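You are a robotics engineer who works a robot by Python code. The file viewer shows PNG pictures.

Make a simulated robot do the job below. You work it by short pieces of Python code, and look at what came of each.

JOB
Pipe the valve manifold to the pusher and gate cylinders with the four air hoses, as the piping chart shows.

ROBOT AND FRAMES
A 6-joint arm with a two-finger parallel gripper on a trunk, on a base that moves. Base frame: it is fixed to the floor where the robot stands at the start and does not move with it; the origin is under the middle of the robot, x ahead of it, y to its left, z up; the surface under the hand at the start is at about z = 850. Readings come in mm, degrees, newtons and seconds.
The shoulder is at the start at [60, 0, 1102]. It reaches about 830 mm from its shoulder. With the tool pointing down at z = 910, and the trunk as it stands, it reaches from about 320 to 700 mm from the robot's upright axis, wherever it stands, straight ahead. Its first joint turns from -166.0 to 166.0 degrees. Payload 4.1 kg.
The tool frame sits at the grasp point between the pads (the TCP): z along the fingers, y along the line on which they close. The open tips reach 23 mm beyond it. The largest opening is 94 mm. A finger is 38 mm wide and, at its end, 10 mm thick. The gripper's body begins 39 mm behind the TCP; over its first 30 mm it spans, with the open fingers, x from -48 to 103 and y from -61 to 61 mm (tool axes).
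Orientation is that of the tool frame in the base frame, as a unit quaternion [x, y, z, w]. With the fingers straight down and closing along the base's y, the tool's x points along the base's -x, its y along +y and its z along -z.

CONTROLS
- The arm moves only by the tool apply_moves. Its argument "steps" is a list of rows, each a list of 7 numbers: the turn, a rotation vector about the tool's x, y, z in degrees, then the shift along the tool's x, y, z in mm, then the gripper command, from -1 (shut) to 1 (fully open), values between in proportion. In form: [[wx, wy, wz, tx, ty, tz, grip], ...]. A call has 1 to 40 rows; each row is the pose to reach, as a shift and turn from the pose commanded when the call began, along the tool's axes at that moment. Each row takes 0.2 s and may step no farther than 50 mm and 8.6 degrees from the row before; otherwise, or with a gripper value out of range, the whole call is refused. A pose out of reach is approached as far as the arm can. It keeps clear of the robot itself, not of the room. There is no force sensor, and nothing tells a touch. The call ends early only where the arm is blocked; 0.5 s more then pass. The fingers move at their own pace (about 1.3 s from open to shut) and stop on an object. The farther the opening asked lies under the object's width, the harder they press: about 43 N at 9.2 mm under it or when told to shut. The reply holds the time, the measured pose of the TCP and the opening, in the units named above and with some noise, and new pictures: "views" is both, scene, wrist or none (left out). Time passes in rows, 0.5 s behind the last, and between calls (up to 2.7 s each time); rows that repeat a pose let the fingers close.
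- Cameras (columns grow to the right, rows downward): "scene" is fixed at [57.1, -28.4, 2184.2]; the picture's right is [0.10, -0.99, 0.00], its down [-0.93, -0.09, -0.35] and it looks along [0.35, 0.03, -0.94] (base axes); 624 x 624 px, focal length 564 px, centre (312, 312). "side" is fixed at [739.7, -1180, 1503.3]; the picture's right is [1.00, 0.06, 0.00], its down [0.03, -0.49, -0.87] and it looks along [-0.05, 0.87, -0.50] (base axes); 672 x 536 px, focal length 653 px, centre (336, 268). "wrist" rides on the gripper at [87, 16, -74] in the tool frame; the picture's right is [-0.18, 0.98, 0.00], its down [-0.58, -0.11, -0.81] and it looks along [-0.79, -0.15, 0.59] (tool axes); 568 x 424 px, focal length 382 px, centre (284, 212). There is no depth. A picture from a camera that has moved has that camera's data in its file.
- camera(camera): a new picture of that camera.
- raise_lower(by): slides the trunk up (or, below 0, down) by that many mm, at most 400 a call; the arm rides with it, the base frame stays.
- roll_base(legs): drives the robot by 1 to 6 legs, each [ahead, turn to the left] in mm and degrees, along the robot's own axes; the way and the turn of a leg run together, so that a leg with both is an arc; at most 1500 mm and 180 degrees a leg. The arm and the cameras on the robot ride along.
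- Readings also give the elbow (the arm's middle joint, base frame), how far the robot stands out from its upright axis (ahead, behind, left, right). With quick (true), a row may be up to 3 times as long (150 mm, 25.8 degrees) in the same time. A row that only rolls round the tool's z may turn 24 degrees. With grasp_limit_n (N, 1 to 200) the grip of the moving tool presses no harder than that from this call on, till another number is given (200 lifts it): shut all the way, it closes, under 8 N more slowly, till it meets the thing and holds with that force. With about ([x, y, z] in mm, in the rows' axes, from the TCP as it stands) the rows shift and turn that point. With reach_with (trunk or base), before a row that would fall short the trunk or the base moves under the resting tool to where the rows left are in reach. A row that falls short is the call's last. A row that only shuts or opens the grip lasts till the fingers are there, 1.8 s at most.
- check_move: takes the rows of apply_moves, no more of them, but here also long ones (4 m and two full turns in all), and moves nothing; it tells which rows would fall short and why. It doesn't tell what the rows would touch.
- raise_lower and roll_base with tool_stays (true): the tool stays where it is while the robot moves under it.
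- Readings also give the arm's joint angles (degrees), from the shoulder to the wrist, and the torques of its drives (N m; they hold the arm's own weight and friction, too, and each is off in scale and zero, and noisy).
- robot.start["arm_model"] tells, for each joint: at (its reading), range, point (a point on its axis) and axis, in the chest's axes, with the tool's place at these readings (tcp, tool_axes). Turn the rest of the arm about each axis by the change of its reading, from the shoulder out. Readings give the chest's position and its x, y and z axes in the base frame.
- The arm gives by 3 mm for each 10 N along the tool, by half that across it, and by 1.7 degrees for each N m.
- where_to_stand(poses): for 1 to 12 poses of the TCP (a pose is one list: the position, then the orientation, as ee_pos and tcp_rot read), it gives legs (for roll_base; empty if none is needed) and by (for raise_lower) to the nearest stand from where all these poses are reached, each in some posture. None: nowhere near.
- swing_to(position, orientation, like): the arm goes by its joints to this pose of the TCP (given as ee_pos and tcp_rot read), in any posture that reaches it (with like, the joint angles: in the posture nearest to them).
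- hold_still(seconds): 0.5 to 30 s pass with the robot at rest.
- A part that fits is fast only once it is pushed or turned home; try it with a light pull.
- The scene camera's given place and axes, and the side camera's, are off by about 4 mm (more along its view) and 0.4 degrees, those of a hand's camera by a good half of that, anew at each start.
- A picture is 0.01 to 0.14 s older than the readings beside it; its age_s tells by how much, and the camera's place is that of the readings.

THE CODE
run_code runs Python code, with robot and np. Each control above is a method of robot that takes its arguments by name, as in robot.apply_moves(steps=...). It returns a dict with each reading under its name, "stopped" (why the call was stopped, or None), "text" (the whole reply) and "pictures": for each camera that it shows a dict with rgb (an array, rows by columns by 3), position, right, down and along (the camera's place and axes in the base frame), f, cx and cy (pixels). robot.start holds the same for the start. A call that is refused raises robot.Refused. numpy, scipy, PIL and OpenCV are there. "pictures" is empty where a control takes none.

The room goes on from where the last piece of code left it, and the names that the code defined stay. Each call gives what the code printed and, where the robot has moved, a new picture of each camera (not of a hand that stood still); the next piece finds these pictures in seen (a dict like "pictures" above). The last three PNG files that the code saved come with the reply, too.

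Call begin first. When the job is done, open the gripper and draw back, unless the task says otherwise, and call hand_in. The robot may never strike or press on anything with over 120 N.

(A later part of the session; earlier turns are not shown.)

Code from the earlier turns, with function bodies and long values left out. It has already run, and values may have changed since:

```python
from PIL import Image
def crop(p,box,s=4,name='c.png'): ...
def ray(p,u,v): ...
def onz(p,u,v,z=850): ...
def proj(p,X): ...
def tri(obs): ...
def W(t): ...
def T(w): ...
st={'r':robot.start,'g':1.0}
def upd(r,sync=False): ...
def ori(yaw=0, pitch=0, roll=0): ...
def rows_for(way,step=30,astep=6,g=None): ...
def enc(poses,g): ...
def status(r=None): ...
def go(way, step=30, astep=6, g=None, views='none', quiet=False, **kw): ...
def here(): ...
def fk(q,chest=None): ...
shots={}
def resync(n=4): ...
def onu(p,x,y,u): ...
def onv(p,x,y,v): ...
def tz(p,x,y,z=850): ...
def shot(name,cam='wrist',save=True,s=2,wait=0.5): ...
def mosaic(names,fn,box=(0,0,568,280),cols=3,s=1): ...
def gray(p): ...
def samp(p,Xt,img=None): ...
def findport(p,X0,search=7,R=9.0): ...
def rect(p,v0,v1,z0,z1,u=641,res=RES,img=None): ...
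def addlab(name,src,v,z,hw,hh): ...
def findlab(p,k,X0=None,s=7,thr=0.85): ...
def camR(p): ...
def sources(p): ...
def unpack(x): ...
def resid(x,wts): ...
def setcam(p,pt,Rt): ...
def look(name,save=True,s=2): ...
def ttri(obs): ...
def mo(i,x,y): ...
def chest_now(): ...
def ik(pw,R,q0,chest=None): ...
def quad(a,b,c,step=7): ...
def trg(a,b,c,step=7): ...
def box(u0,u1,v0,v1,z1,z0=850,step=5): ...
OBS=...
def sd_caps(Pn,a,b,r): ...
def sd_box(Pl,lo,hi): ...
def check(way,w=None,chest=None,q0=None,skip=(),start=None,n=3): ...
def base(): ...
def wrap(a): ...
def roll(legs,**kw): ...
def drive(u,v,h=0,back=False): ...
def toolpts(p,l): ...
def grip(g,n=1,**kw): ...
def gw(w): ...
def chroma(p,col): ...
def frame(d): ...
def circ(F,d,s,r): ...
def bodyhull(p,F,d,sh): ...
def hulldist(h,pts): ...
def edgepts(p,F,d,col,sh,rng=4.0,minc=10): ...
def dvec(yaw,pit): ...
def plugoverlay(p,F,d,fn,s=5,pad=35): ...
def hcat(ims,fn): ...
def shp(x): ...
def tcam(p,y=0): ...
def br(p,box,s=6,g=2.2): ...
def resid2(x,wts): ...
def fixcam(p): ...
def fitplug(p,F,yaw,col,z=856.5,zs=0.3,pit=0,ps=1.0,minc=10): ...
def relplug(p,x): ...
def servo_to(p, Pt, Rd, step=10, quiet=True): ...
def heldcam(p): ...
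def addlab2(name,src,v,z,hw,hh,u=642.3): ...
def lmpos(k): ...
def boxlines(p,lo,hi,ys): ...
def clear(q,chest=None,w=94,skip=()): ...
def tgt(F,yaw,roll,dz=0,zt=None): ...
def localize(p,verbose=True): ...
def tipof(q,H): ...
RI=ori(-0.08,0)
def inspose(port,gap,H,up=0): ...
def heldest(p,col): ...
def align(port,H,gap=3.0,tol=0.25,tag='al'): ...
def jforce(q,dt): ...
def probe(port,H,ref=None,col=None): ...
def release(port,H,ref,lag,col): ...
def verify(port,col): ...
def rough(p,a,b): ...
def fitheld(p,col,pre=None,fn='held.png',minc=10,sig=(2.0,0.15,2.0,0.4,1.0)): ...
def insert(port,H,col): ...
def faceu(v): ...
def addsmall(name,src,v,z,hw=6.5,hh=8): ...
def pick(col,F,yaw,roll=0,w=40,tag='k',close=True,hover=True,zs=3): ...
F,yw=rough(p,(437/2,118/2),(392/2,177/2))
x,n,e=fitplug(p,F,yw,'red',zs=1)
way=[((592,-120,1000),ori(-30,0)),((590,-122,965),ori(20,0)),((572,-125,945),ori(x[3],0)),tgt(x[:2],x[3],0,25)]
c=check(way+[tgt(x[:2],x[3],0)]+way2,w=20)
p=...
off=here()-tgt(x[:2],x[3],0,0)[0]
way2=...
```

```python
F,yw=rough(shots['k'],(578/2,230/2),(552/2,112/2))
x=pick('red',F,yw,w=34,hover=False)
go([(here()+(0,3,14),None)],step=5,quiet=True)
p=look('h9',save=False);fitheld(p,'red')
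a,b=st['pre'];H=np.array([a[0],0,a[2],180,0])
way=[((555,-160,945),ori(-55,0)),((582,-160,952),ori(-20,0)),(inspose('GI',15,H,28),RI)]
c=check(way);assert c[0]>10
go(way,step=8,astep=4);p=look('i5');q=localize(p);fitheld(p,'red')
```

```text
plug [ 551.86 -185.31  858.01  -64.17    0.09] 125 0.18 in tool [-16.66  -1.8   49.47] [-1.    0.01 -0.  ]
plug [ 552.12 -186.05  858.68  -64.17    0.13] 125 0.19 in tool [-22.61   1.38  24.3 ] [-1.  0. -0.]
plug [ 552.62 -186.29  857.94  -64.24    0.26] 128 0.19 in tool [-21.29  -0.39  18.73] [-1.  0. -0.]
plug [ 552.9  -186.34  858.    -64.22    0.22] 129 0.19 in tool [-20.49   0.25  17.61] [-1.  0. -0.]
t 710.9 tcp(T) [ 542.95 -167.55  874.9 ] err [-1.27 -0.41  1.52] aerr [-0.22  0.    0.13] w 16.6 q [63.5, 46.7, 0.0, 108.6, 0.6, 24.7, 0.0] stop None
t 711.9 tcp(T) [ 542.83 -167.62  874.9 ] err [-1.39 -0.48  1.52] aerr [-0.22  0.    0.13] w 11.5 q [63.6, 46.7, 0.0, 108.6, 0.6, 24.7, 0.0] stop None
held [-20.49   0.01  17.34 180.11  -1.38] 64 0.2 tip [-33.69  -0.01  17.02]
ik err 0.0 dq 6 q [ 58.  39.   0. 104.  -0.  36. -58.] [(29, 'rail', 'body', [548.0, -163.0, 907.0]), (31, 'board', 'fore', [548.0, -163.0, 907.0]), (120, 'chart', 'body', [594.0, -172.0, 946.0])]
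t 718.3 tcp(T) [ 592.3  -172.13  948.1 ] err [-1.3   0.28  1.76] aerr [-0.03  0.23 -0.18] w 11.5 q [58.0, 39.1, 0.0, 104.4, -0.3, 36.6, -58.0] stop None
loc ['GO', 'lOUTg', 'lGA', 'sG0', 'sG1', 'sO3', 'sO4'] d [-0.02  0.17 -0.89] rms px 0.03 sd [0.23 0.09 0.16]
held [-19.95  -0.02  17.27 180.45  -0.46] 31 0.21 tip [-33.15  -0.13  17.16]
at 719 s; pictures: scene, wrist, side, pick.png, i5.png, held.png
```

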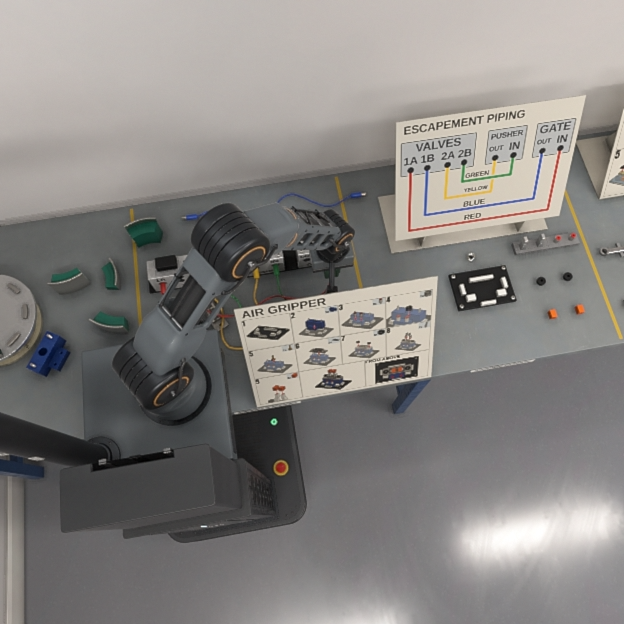

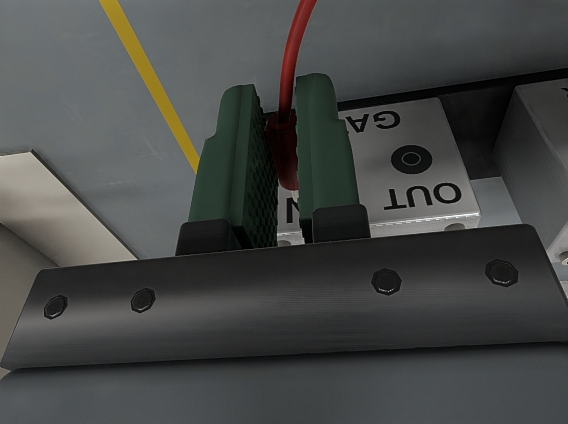

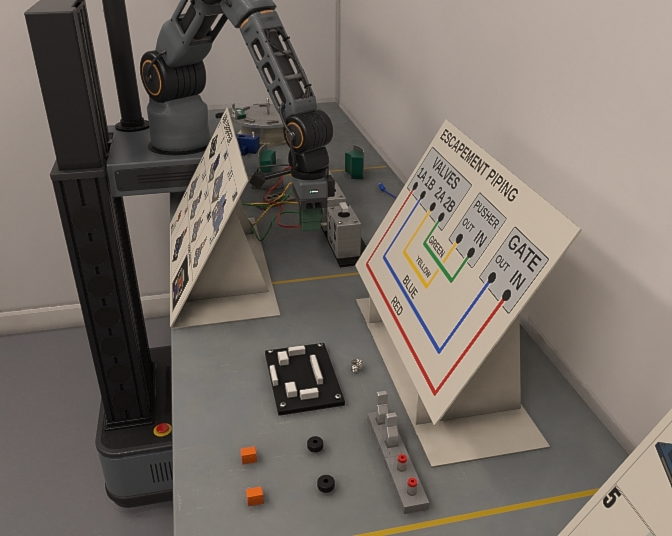

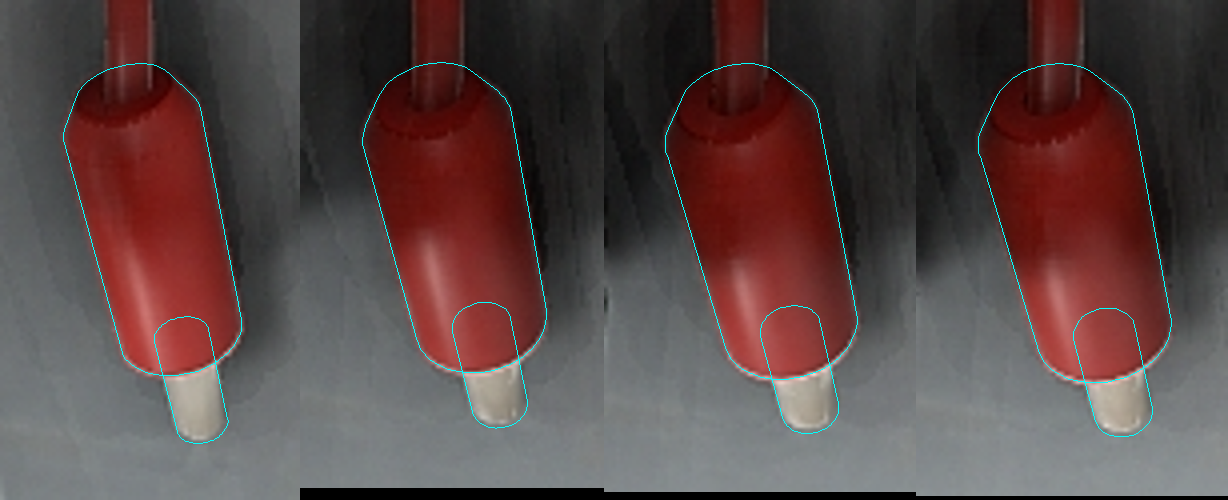

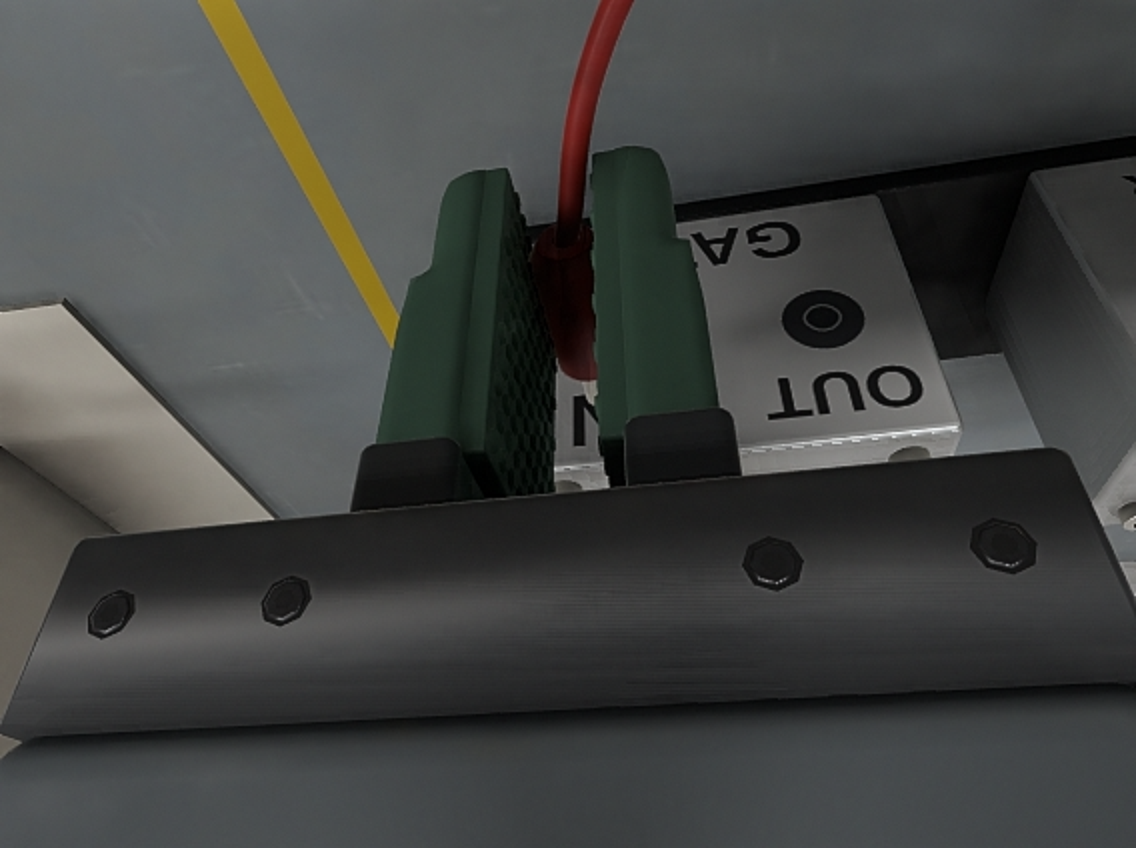

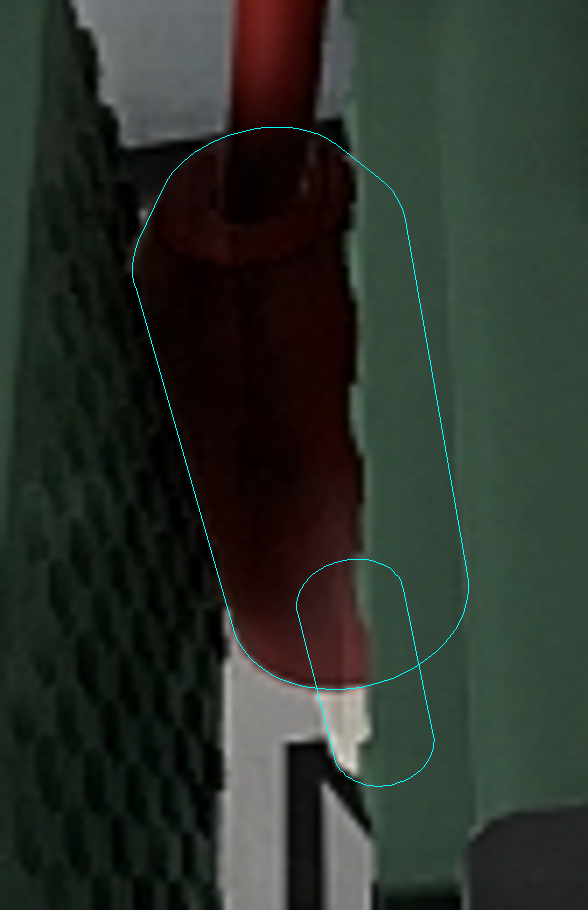

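```python
H=np.array([-20.45,0,17.55,180,0])
insert('GI',H,'red')
```

```text
loc ['GO', 'lOUTg', 'lGA', 'sG0', 'sG1', 'sO3', 'sO4'] d [-0.    0.15 -0.9 ] rms px 0.02 sd [0.22 0.09 0.16]
loc ['GO', 'lGA', 'sG0', 'sG1'] d [ 0.    0.37 -0.71] rms px 0.03 sd [0.3  0.09 0.26]
tip err [-5.15 -0.84 -0.4 ]
tip err [-2.96 -0.27 -0.28]
depth -2.91 lat -0.25 -0.30 lag [0. 0. 0.] F [0. 0. 0.] dir [-0.1  0.3]
depth -1.49 lat 0.45 -0.16 lag [-0.58  0.56 -0.05] F [ 0. -0. -0.] dir [-0.11  0.31]
depth 0.52 lat 0.05 -0.41 lag [-0.56  0.43 -0.37] F [-0.  0.  1.] dir [-0.09  0.28]
depth 2.50 lat 0.04 -0.60 lag [-0.58  0.58 -0.56] F [ 2.  2. -1.] dir [-0.33  0.26]
depth 3.53 lat 0.04 -0.60 lag [-1.52  0.58 -0.51] F [ 5.  3. -3.] dir [-0.33  0.19]
depth 4.88 lat -0.01 -0.59 lag [-2.16  0.53 -0.49] F [ 6.  4. -1.] dir [-0.36  0.17]
depth 7.10 lat -0.06 -0.61 lag [-1.95  0.44 -0.51] F [ 5.  3. -1.] dir [-0.32  0.17]
depth 8.05 lat -0.05 -0.60 lag [-2.97  0.42 -0.44] F [ 9.  5. -1.] dir [-0.29  0.07]
depth 8.52 lat -0.06 -0.55 lag [-4.48  0.44 -0.35] F [12.  6. -1.] dir [-0.35  0.  ]
depth 9.70 lat -0.01 -0.55 lag [-5.25  0.6  -0.26] F [17.  9. -1.] dir [-0.48 -0.15]
depth 13.58 lat -0.08 -0.46 lag [-3.44  0.46 -0.31] F [13.  7. -4.] dir [-0.36  0.08]
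depth 13.78 lat -0.08 -0.45 lag [-5.15  0.45 -0.14] F [19. 10.  0.] dir [-0.37 -0.2 ]
depth 13.75 lat -0.09 -0.48 lag [-7.15  0.47 -0.1 ] F [23. 11.  1.] dir [-0.44 -0.3 ]
depth 13.84 lat -0.08 -0.51 lag [-9.04  0.38 -0.1 ] F [28. 12. -1.] dir [-0.31 -0.35]
pull
depth 13.66 lat -0.11 -0.31 lag [ 2.03  0.32 -0.45] F [-9. -2. -2.] dir [-0.13  0.59]
depth 13.77 lat -0.09 -0.46 lag [-5.67  0.22 -0.17] F [16.  7. -0.] dir [-0.01 -0.15]
t 745.5 tcp(T) [ 622.31 -170.85  917.6 ] err [-1.19  0.93  0.74] aerr [ 0.21  0.15 -0.17] w 28.5 q [54.8, 45.1, 0.0, 99.8, -0.2, 35.1, -54.9] stop None
t 748.3 tcp(T) [ 607.89 -172.54  962.6 ] err [-0.62 -0.76  0.74] aerr [ 0.21  0.15 -0.06] w 60.6 q [56.4, 38.0, 0.0, 102.9, -0.2, 38.9, -56.5] stop None
loc ['lINg', 'sG1', 'sG2'] d [-0.7   0.37 -0.58] rms px 0.02 sd [0.28 0.09 0.29]
seated: collar - port [ 0.18 -0.05  0.  ] [-0.08  1.44] 108 0.18
at 749 s; pictures: scene, wrist, side, vGI.png, a.png
```

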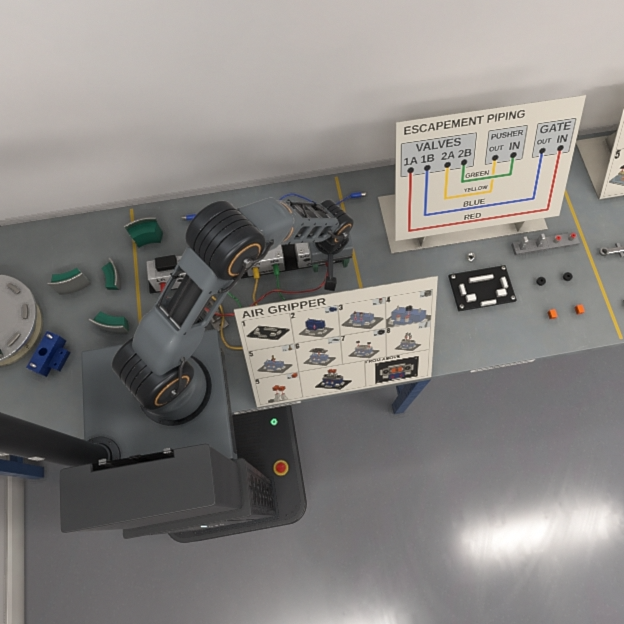

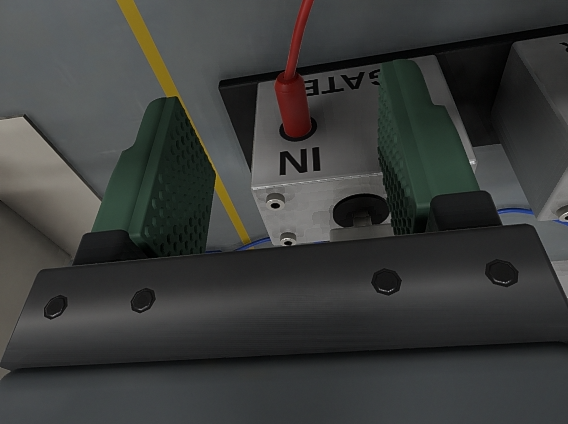

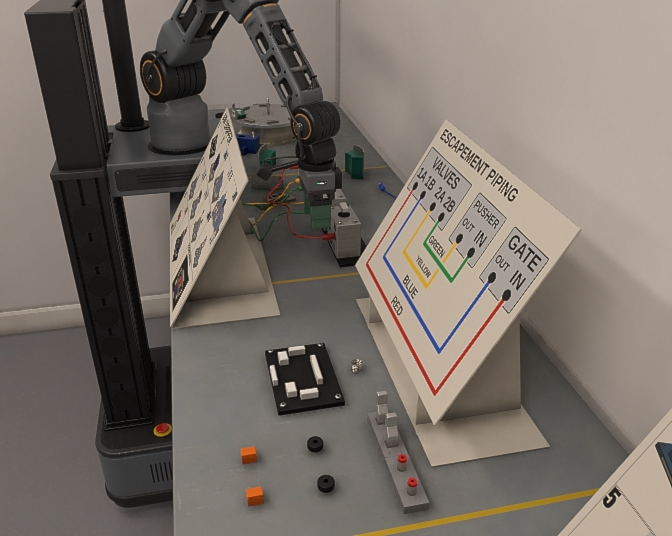

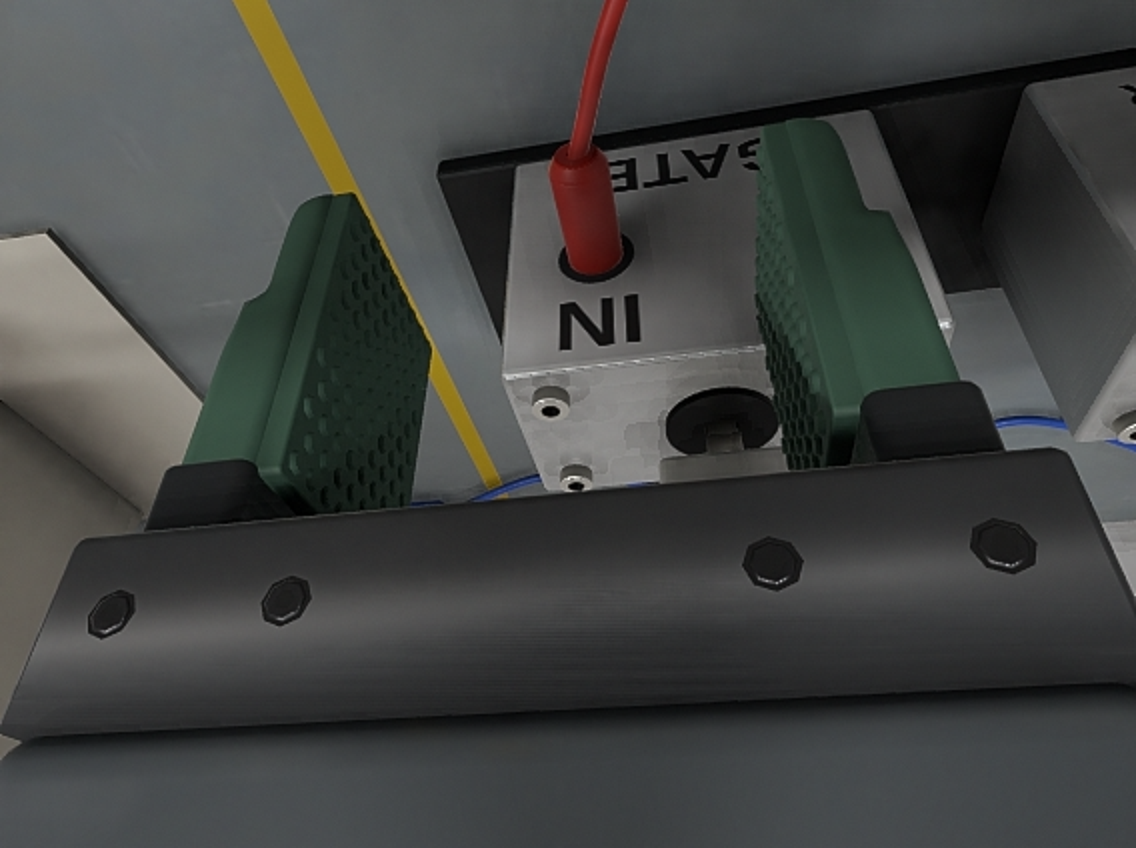

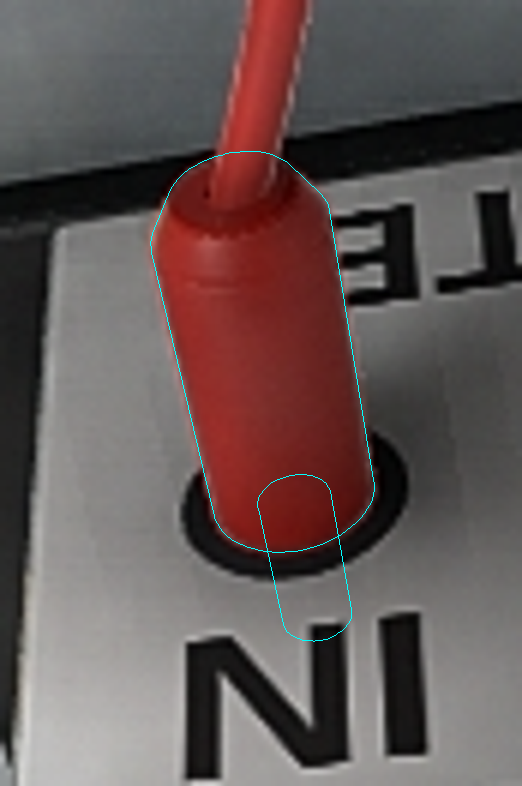

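```python
way=[((612,-160,1010),RI),((615,-60,1080),ori(-45,0)),((610,20,1130),ori(-90,-20))]
c=check(way);assert c[0]>12 and c[1]<1
go(way,g=1);look('o1')
way=[((700,100,1130),ori(0,0)),((825,125,990),ori(90,-5))]
c=check(way);assert c[0]>12 and c[1]<1
go(way,g=gw(40));look('k')
```

```text
ik err 0.0 dq 9 q [ 45.   5.   0. 120.  15.  70.  38.] [(33, 'rail', 'fing', [610.0, -166.0, 986.0]), (39, 'board', 'cam', [612.0, -160.0, 1010.0]), (128, 'chart', 'body', [610.0, -166.0, 986.0])]
t 753.1 tcp(T) [ 607.98   21.87 1129.1 ] err [-2.02  1.87 -0.9 ] aerr [-0.03  0.07  0.06] w 94.1 q [44.6, 5.0, 0.0, 120.4, 14.9, 69.8, 38.3] stop None
ik err 0.0 dq 7 q [  9.  37.   0.  99.  -7.  43. -94.] [(35, 'wall', 'body', [825.0, 125.0, 990.0]), (74, 'rail', 'fing', [804.0, 121.0, 1013.0]), (93, 'board', 'fing', [618.0, 27.0, 1130.0])]
t 760.4 tcp(T) [823.03 127.17 990.6 ] err [-1.97  2.17  0.6 ] aerr [ 0.13  0.09 -0.6 ] w 40.2 q [8.5, 36.5, 0.0, 99.6, -7.4, 43.3, -93.9] stop None
at 761 s; pictures: scene, wrist, side, o1.png, k.png
```

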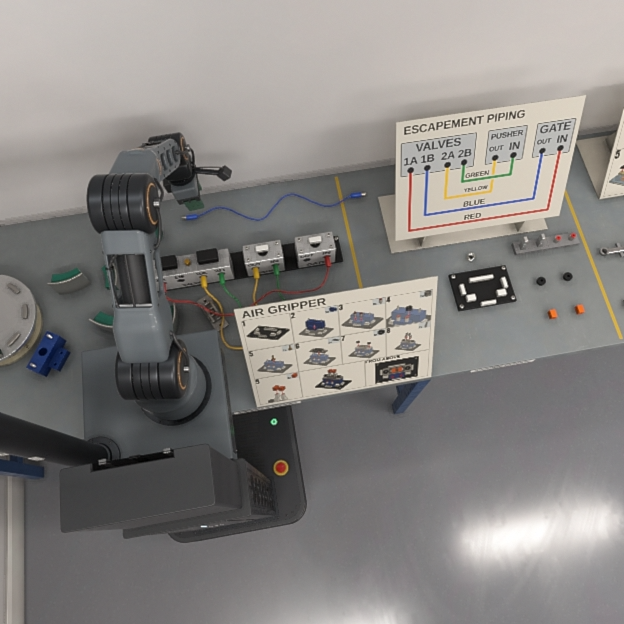

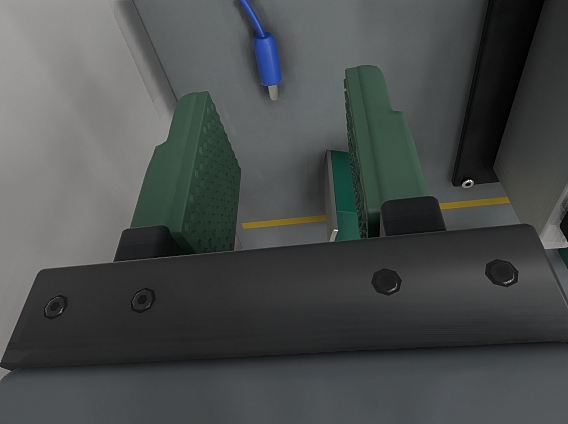

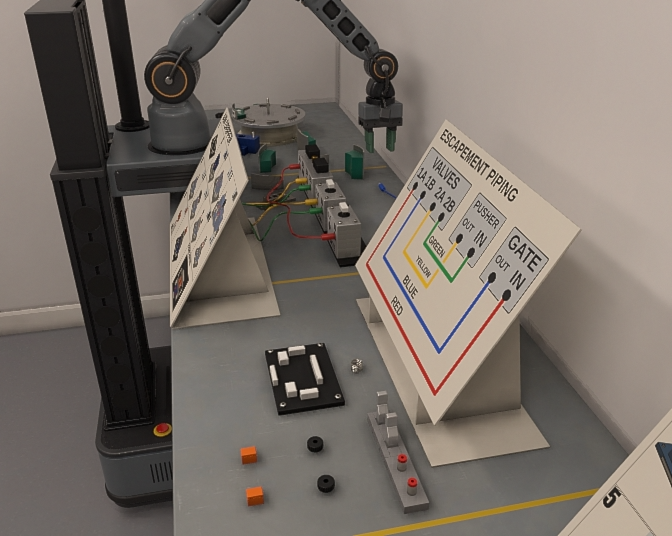

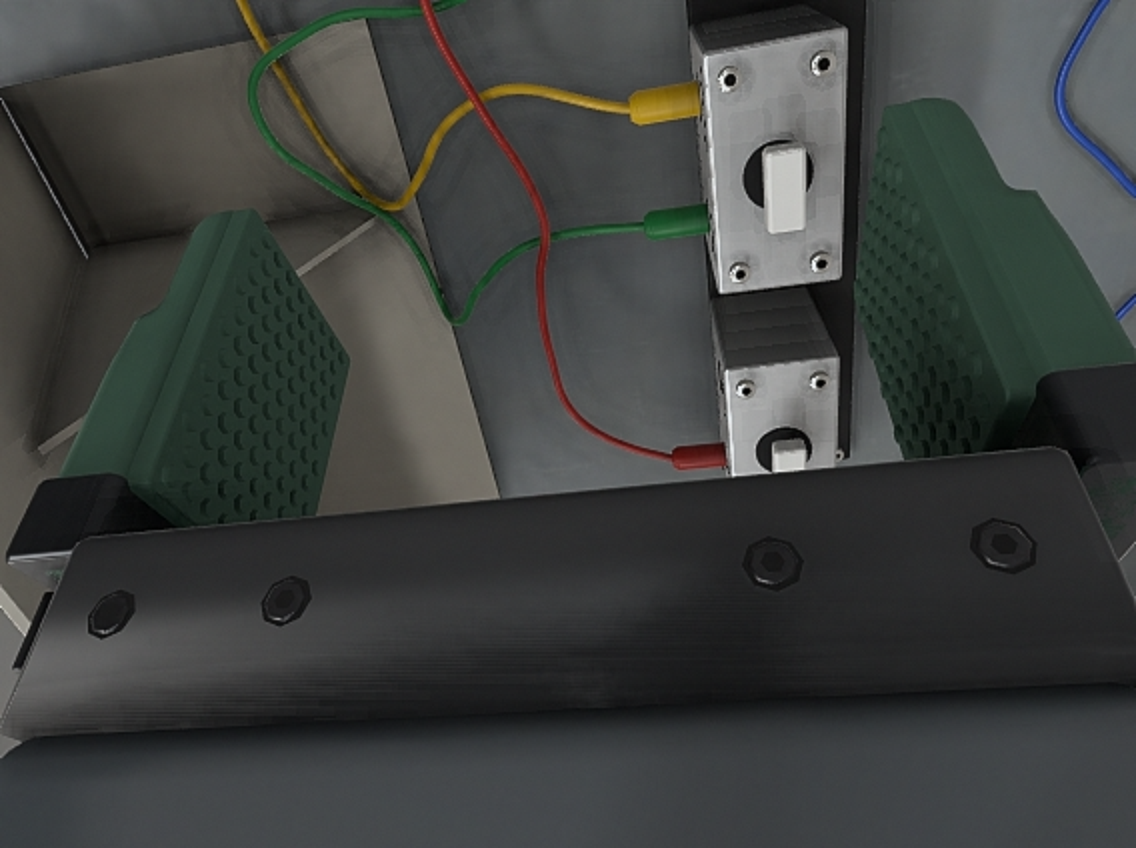

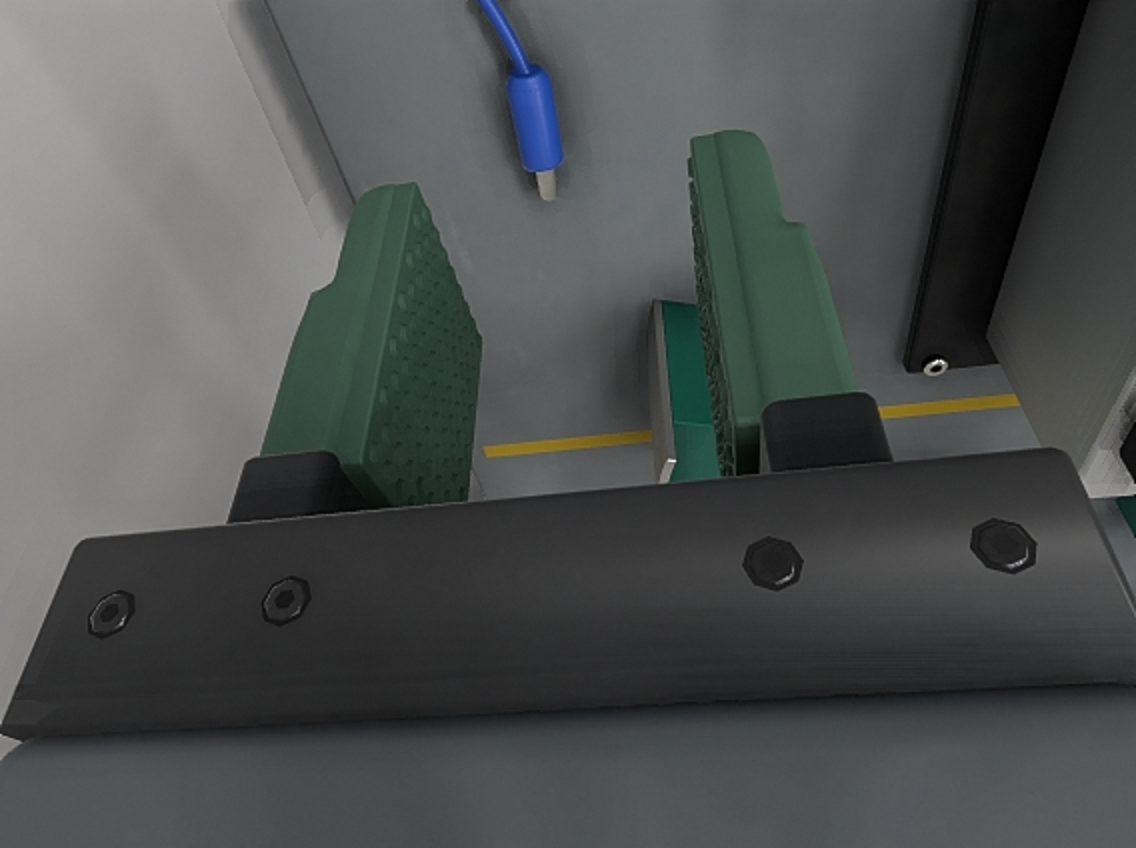

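```python
p=shots['k'];F,yw=rough(p,(543/2,162/2),(528/2,74/2));x,n,e=fitplug(p,F,yw,'blue',zs=1);print(x,n,e)
OBS['wall']=quad((918,-1200,850),(918,700,850),(918,-1200,1600),12)
c=check([tgt(x[:2],x[3],0,30),tgt(x[:2],x[3],0)],w=36);assert c[0]>=10
x=pick('blue',x[:2],x[3],w=36)
go([(here()+(-2,0,15),None)],step=5,quiet=True)
p=look('h10',save=False);fitheld(p,'blue')
way=[((828,140,960),ori(90,0,0)),((820,110,1050),None),((810,40,1200),ori(85,0,-10)),((800,-10,1340),ori(80,0,-25)),((775,0,1480),ori(70,0,-38))]
c=check(way);assert c[0]>=10 and c[1]<1
go(way,step=14);upd(robot.hold_still(seconds=1.5))
```

```text
[841.59 167.93 856.51  88.45   0.08] 87 0.20206803964748588
ik err 0.0 dq 3 q [  8.  54.   0.  92.   0.  34. -96.] [(14, 'wall', 'body', [841.0, 147.0, 904.0]), (41, 'greenB', 'body', [841.0, 147.0, 874.0]), (84, 'rail', 'body', [841.0, 147.0, 889.0])]
plug [841.21 166.44 857.98  88.43   0.18] 124 0.18 in tool [-19.32  -1.23  47.34] [-1.   -0.01 -0.  ]
plug [841.14 166.72 857.92  88.51   0.1 ] 127 0.18 in tool [-21.03  -0.65  25.22] [-1.  0. -0.]
plug [841.45 166.63 857.81  88.4    0.05] 129 0.19 in tool [-20.99  -0.44  17.33] [-1.  0. -0.]
t 766.2 tcp(T) [841.17 145.79 874.7 ] err [-1.56  0.61  0.4 ] aerr [-0.09  0.09 -0.03] w 17.0 q [7.7, 53.7, 0.0, 92.3, 0.0, 34.0, -96.2] stop None
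t 767.2 tcp(T) [841.17 145.79 874.7 ] err [-1.56  0.61  0.4 ] aerr [-0.09  0.09 -0.03] w 11.3 q [7.7, 53.7, 0.0, 92.3, 0.0, 34.0, -96.2] stop None
held [-21.83  -0.01  17.66 180.05  -0.76] 52 0.22 tip [-35.03  -0.02  17.49]
ik err 0.0 dq 4 q [ 29.   5.   0.  64.   6.  74. -99.] [(19, 'wall', 'body', [836.0, 143.0, 913.0]), (66, 'greenB', 'body', [836.0, 143.0, 913.0]), (82, 'rail', 'body', [836.0, 143.0, 913.0])]
t 779.6 tcp(T) [ 774.32    1.53 1480.3 ] err [-0.68  1.53  0.3 ] aerr [-0.03 -0.26 -0.23] w 11.3 q [28.7, 4.9, 0.0, 63.8, 6.0, 73.7, -99.0] stop None
at 782 s; pictures: scene, wrist, side, pick.png, held.png
```

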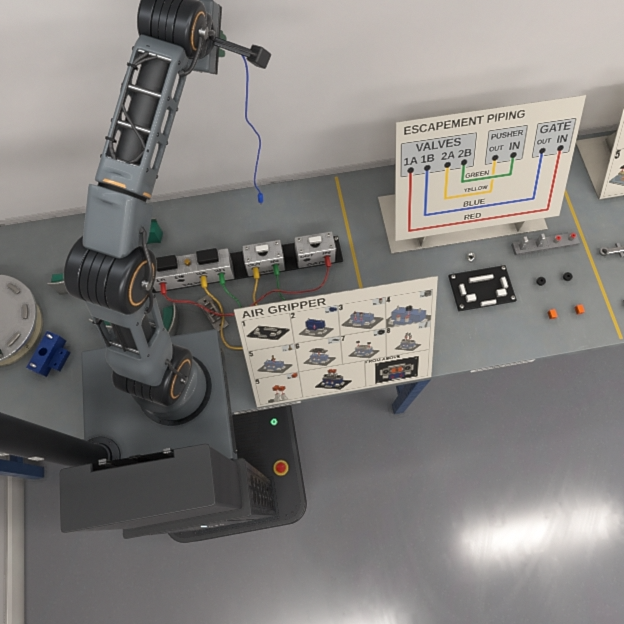

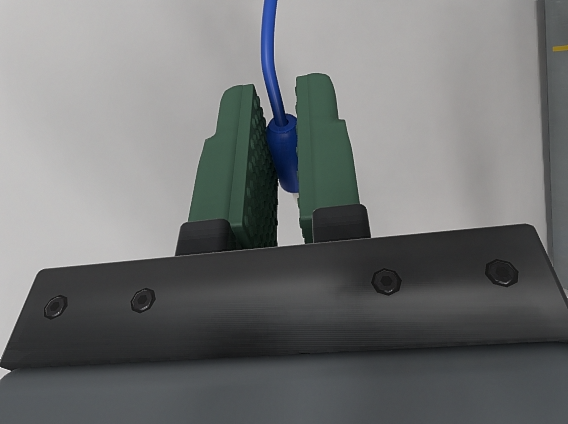

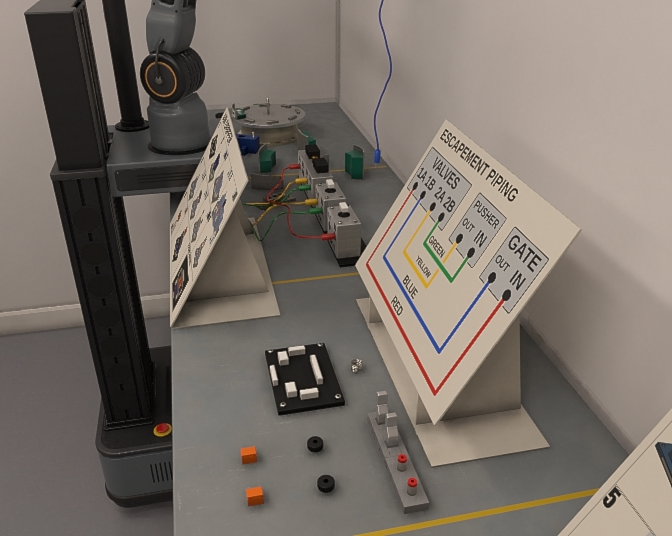

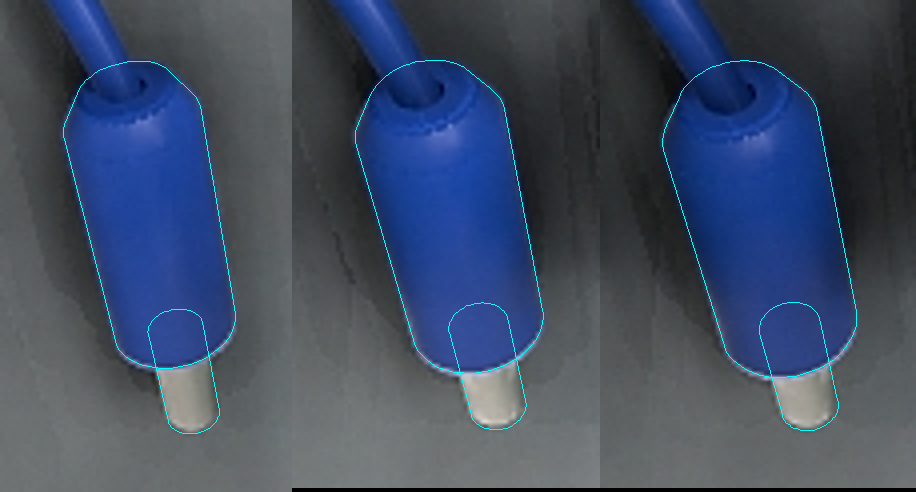

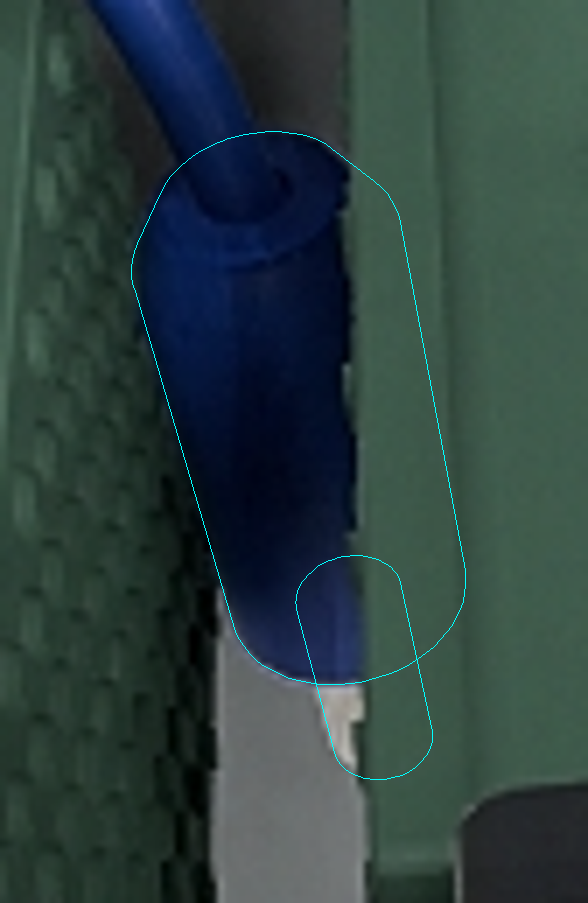

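```python
a,b=st['pre'];H=np.array([-21.4,0,17.5,180,0])
roll([[-87,0]]);resync(1)
way=[((610,-60,1480),ori(55,0,-35)),((600,-255,1425),ori(55,0,-37))]
c=check(way);assert c[1]<1
go(way,step=10);upd(robot.hold_still(seconds=1.5))
way=[((600,-260,1355),ori(55,0,-35)),((600,-205,1318),ori(55,0,-30)),((600,-115,1248),ori(55,0,-20)),((602,-20,1160),ori(50,0,-10)),((605,75,1070),ori(40,0,0))]
c=check(way);assert c[0]>=12 and c[1]<1
go(way,step=12)
```

```text
base (array([ 206.67,  214.65, 1155.4 ]), np.float64(-0.12779482743124917)) None
t 785.2 tcp(T) [ 687.6     2.78 1479.8 ] err [-0.46  1.43 -0.3 ] aerr [ 0.08 -0.26 -0.06] w 11.3 q [28.8, 4.8, 0.0, 63.8, 6.1, 73.7, -99.0] stop None
ik err 0.0 dq 5 q [  59.   27.    0.   44.   15.   76. -113.] [(175, 'board', 'upper', [600.0, -255.0, 1425.0]), (215, 'wall', 'body', [668.0, -13.0, 1480.0]), (255, 'brass', 'upper', [668.0, -13.0, 1480.0])]
t 793.9 tcp(T) [ 600.31 -256.3  1424.2 ] err [ 0.31 -1.3  -0.8 ] aerr [ 0.04  0.06 -0.05] w 11.3 q [58.8, 27.1, 0.0, 42.8, 14.6, 76.1, -113.2] stop None
ik err 0.0 dq 8 q [ 22.  12.   0. 122.  -0.  46. -62.] [(38, 'board', 'cam', [605.0, 75.0, 1070.0]), (105, 'rail', 'fing', [605.0, 75.0, 1070.0]), (179, 'gray', 'fing', [605.0, 75.0, 1070.0])]
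t 807.1 tcp(T) [ 605.01   73.9  1072.  ] err [ 0.01 -1.1   2.  ] aerr [ 0.2   0.11 -0.21] w 11.3 q [22.4, 11.3, 0.0, 122.2, -0.2, 46.5, -62.6] stop None
at 807 s; pictures: scene, wrist, side
```

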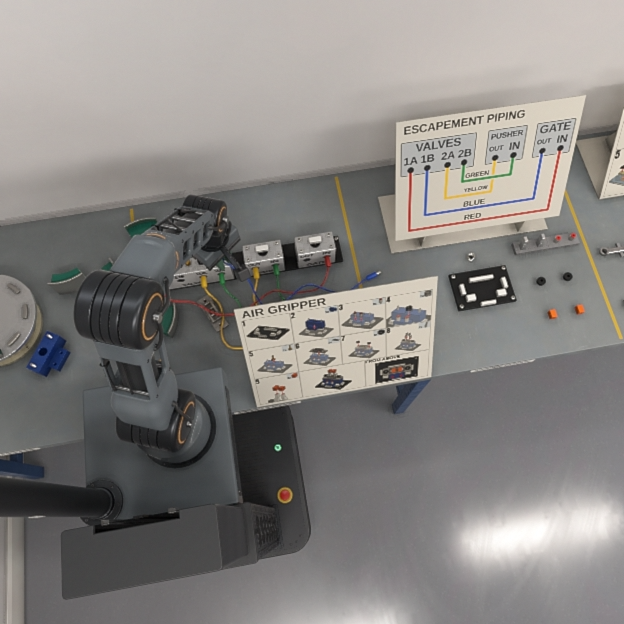

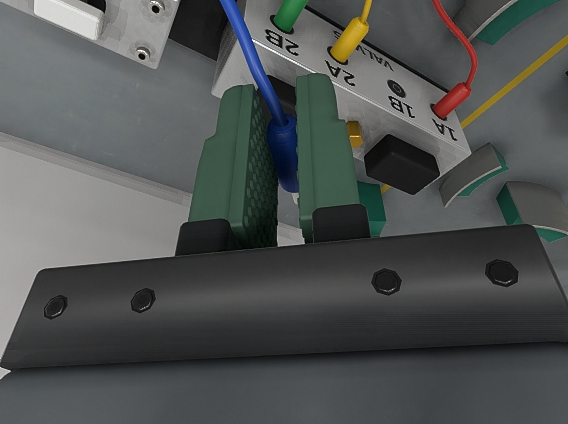

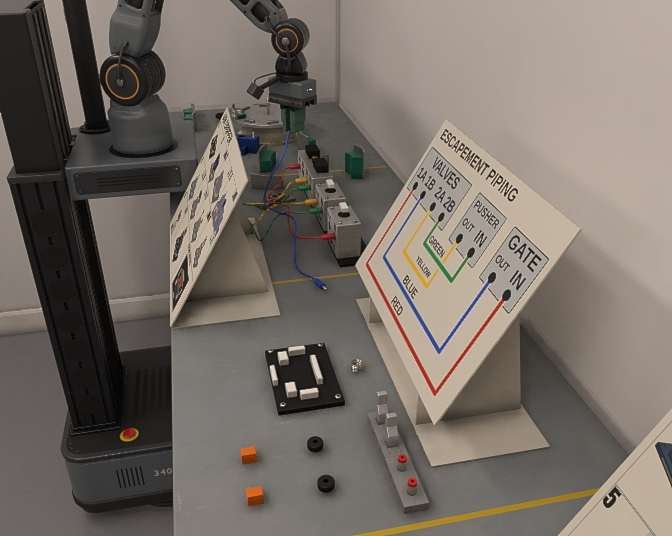

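```python
way=[((605,145,1010),ori(20,0)),(inspose('1B',12,H,30),RI)]
c=check(way+[(inspose('1B',9,H),RI)],n=4)
go(way,step=12);p=look('i6');q=localize(p);fitheld(p,'blue')
```

```text
ik err 0.0 dq 8 q [  4.  31.   0. 130.  -0.  18.  -4.] [(9, 'greenF', 'fing', [599.0, 192.0, 918.0]), (24, 'rail', 'fing', [599.0, 192.0, 918.0]), (28, 'gray', 'fing', [599.0, 192.0, 918.0]), (32, 'board', 'cam', [605.0, 93.0, 1055.0])]
t 810.6 tcp(T) [595.83 191.38 948.1 ] err [-0.38 -1.06  0.28] aerr [ 0.26 -0.2  -0.18] w 11.3 q [3.8, 25.5, 0.0, 131.9, -0.7, 22.6, -3.3] stop None
loc ['lA', 'l2B', 's1a', 's2c', 's2d'] d [ 0.01  0.18 -0.85] rms px 0.02 sd [0.09 0.09 0.08]
held [-21.66  -0.03  17.54 180.    -0.24] 40 0.22 tip [-34.86  -0.03  17.49]
at 811 s; pictures: scene, wrist, side, i6.png, held.png
```

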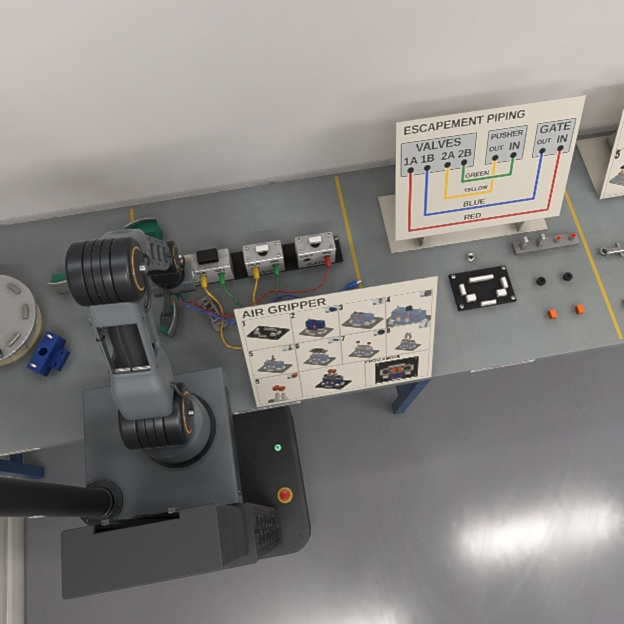

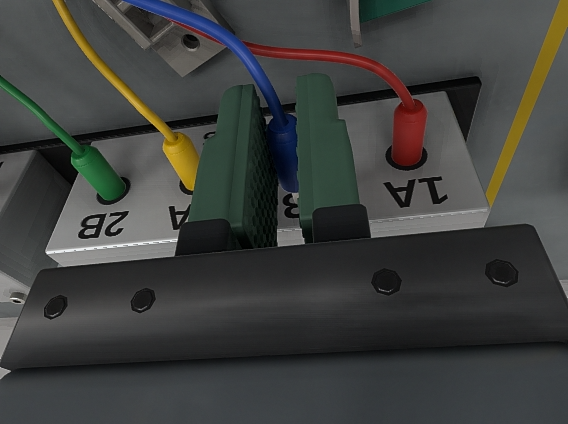

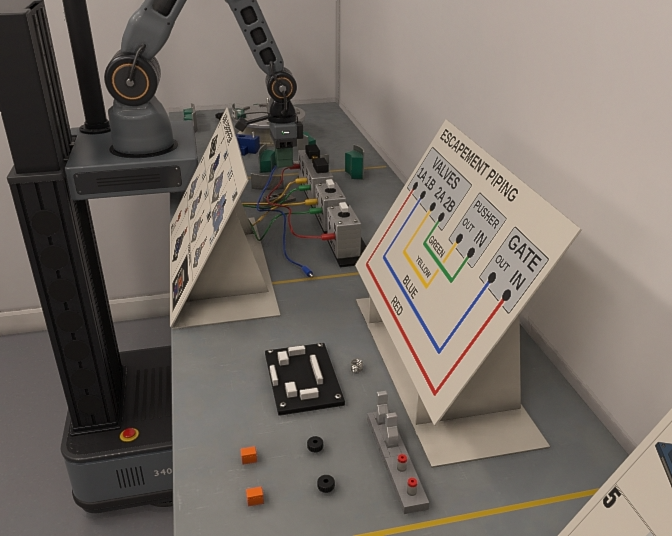

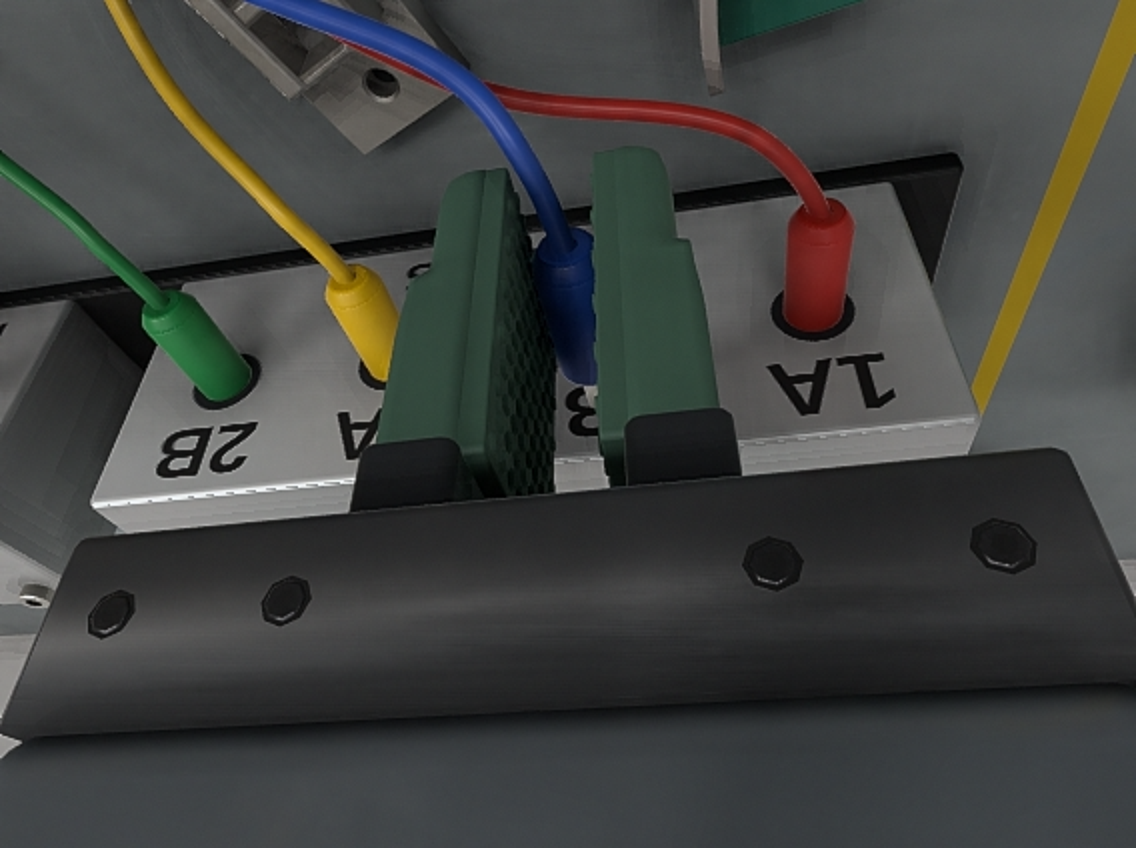

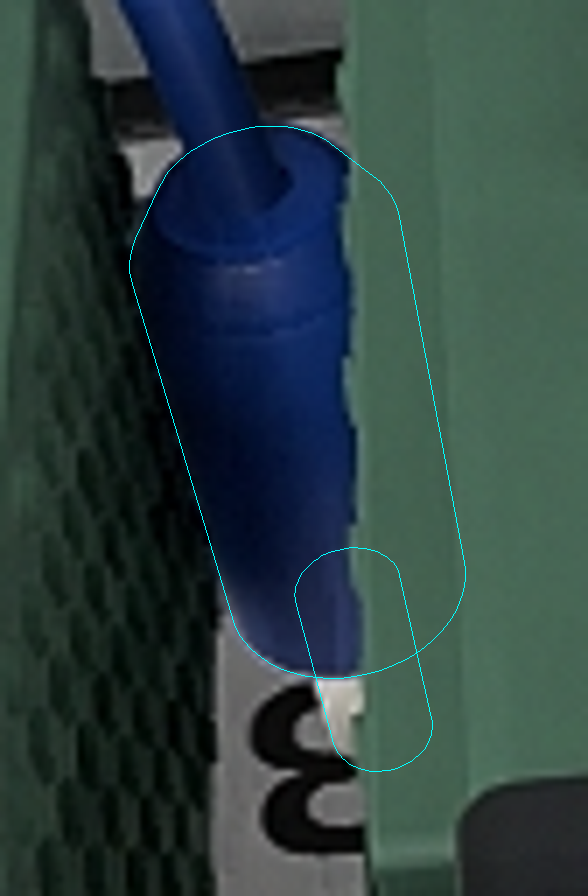

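```python
shots['i6q']=q
im=np.nan_to_num(rect(q,50,280,850,940,u=642.8));Image.fromarray(np.clip(im*1.5,0,255).astype(np.uint8)).save('b.png')
addsmall('cL','i6q',262.5,862,5,5);addsmall('cR','i6q',68.5,862,5,5)
_loc=localize
def localize(p,verbose=True):
    q=_loc(p,verbose);return q if q is not None else p
H=np.array([-21.5,0,17.5,180,0])
insert('1B',H,'blue')
```

```text
loc ['lA', 'l2B', 's1a', 's2c', 's2d', 'cL', 'cR'] d [ 0.01 -0.06 -0.84] rms px 0.03 sd [0.07 0.07 0.06]
few landmarks [('cL', array([450.63, 128.22]))]
few landmarks [('cL', array([458.28, 124.65]))]
tip err [-6.6  -0.98 -0.53]
few landmarks [('cL', array([459.47, 122.13]))]
tip err [-3.45 -0.34 -0.45]
few landmarks [('cL', array([457.21, 118.6 ]))]
tip err [-1.95 -0.77 -0.64]
few landmarks [('cL', array([455.28, 116.15]))]
tip err [-2.4   1.04  0.62]
few landmarks [('cL', array([458.34, 116.75]))]
depth -1.10 lat 0.32 0.12 lag [0. 0. 0.] F [0. 0. 0.] dir [0.15 0.04]
few landmarks [('cL', array([461.31, 112.86]))]
depth 1.23 lat -0.77 0.07 lag [ 0.33 -0.91  0.03] F [-1.  0.  1.] dir [0.16 0.01]
depth 2.61 lat 0.18 -0.29 lag [-0.27  0.11 -0.29] F [1. 3. 0.] dir [ 0.07 -0.03]
depth 3.68 lat 0.09 -0.27 lag [-1.17 -0.1  -0.21] F [ 2. -0.  1.] dir [ 0.22 -0.14]
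depth 4.65 lat 0.14 -0.26 lag [-2.18 -0.03 -0.15] F [ 3. -2.  2.] dir [ 0.22 -0.22]
depth 6.75 lat 0.14 -0.26 lag [-2.09 -0.03 -0.18] F [ 2. -2.  2.] dir [ 0.21 -0.18]
depth 7.98 lat 0.12 -0.24 lag [-2.79 -0.08 -0.02] F [ 5. -2.  4.] dir [ 0.24 -0.4 ]
depth 8.71 lat 0.14 -0.28 lag [-4.03  0.03 -0.01] F [6. 1. 5.] dir [ 0.12 -0.49]
depth 9.36 lat 0.09 -0.25 lag [-5.34 -0.08  0.11] F [7. 2. 6.] dir [ 0.19 -0.64]
depth 12.70 lat 0.14 -0.23 lag [-4.03  0.02  0.05] F [5. 2. 5.] dir [ 0.13 -0.51]
depth 13.36 lat 0.13 -0.28 lag [-5.34  0.02  0.05] F [7. 2. 6.] dir [ 0.12 -0.61]
depth 13.36 lat 0.14 -0.30 lag [-7.29  0.01  0.13] F [9. 1. 7.] dir [ 0.13 -0.76]
depth 13.38 lat 0.14 -0.33 lag [-9.23 -0.02  0.19] F [13. -1.  7.] dir [ 0.17 -0.91]
pull
depth 13.36 lat 0.14 -0.19 lag [ 2.18  0.03 -0.25] F [-2.  1.  1.] dir [0.13 0.06]
depth 13.38 lat 0.12 -0.31 lag [-5.76 -0.08  0.05] F [ 7. -3.  4.] dir [ 0.23 -0.64]
t 838.3 tcp(T) [622.12 192.37 917.7 ] err [-0.8  -0.96 -0.34] aerr [ 0.25 -0.24 -0.44] w 28.5 q [3.2, 33.1, 0.0, 125.9, -1.1, 20.7, -2.5] stop None
t 841.1 tcp(T) [606.58 194.02 963.3 ] err [-1.34  0.69  0.26] aerr [ 0.25 -0.24 -0.44] w 60.1 q [3.4, 23.8, 0.0, 130.0, -0.9, 26.0, -2.9] stop None
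loc ['l1B', 'lVES', 'sV1', 'sV2', 'sV3', 'sV4', 's1b', 's1c', 's2d', 'cL'] d [ 0.5  -0.41 -0.46] rms px 0.05 sd [0.11 0.06 0.08]
seated: collar - port [0.25 0.02 0.02] [0.34 2.11] 108 0.18
at 842 s; pictures: scene, wrist, side, b.png, v1B.png, a.png
```

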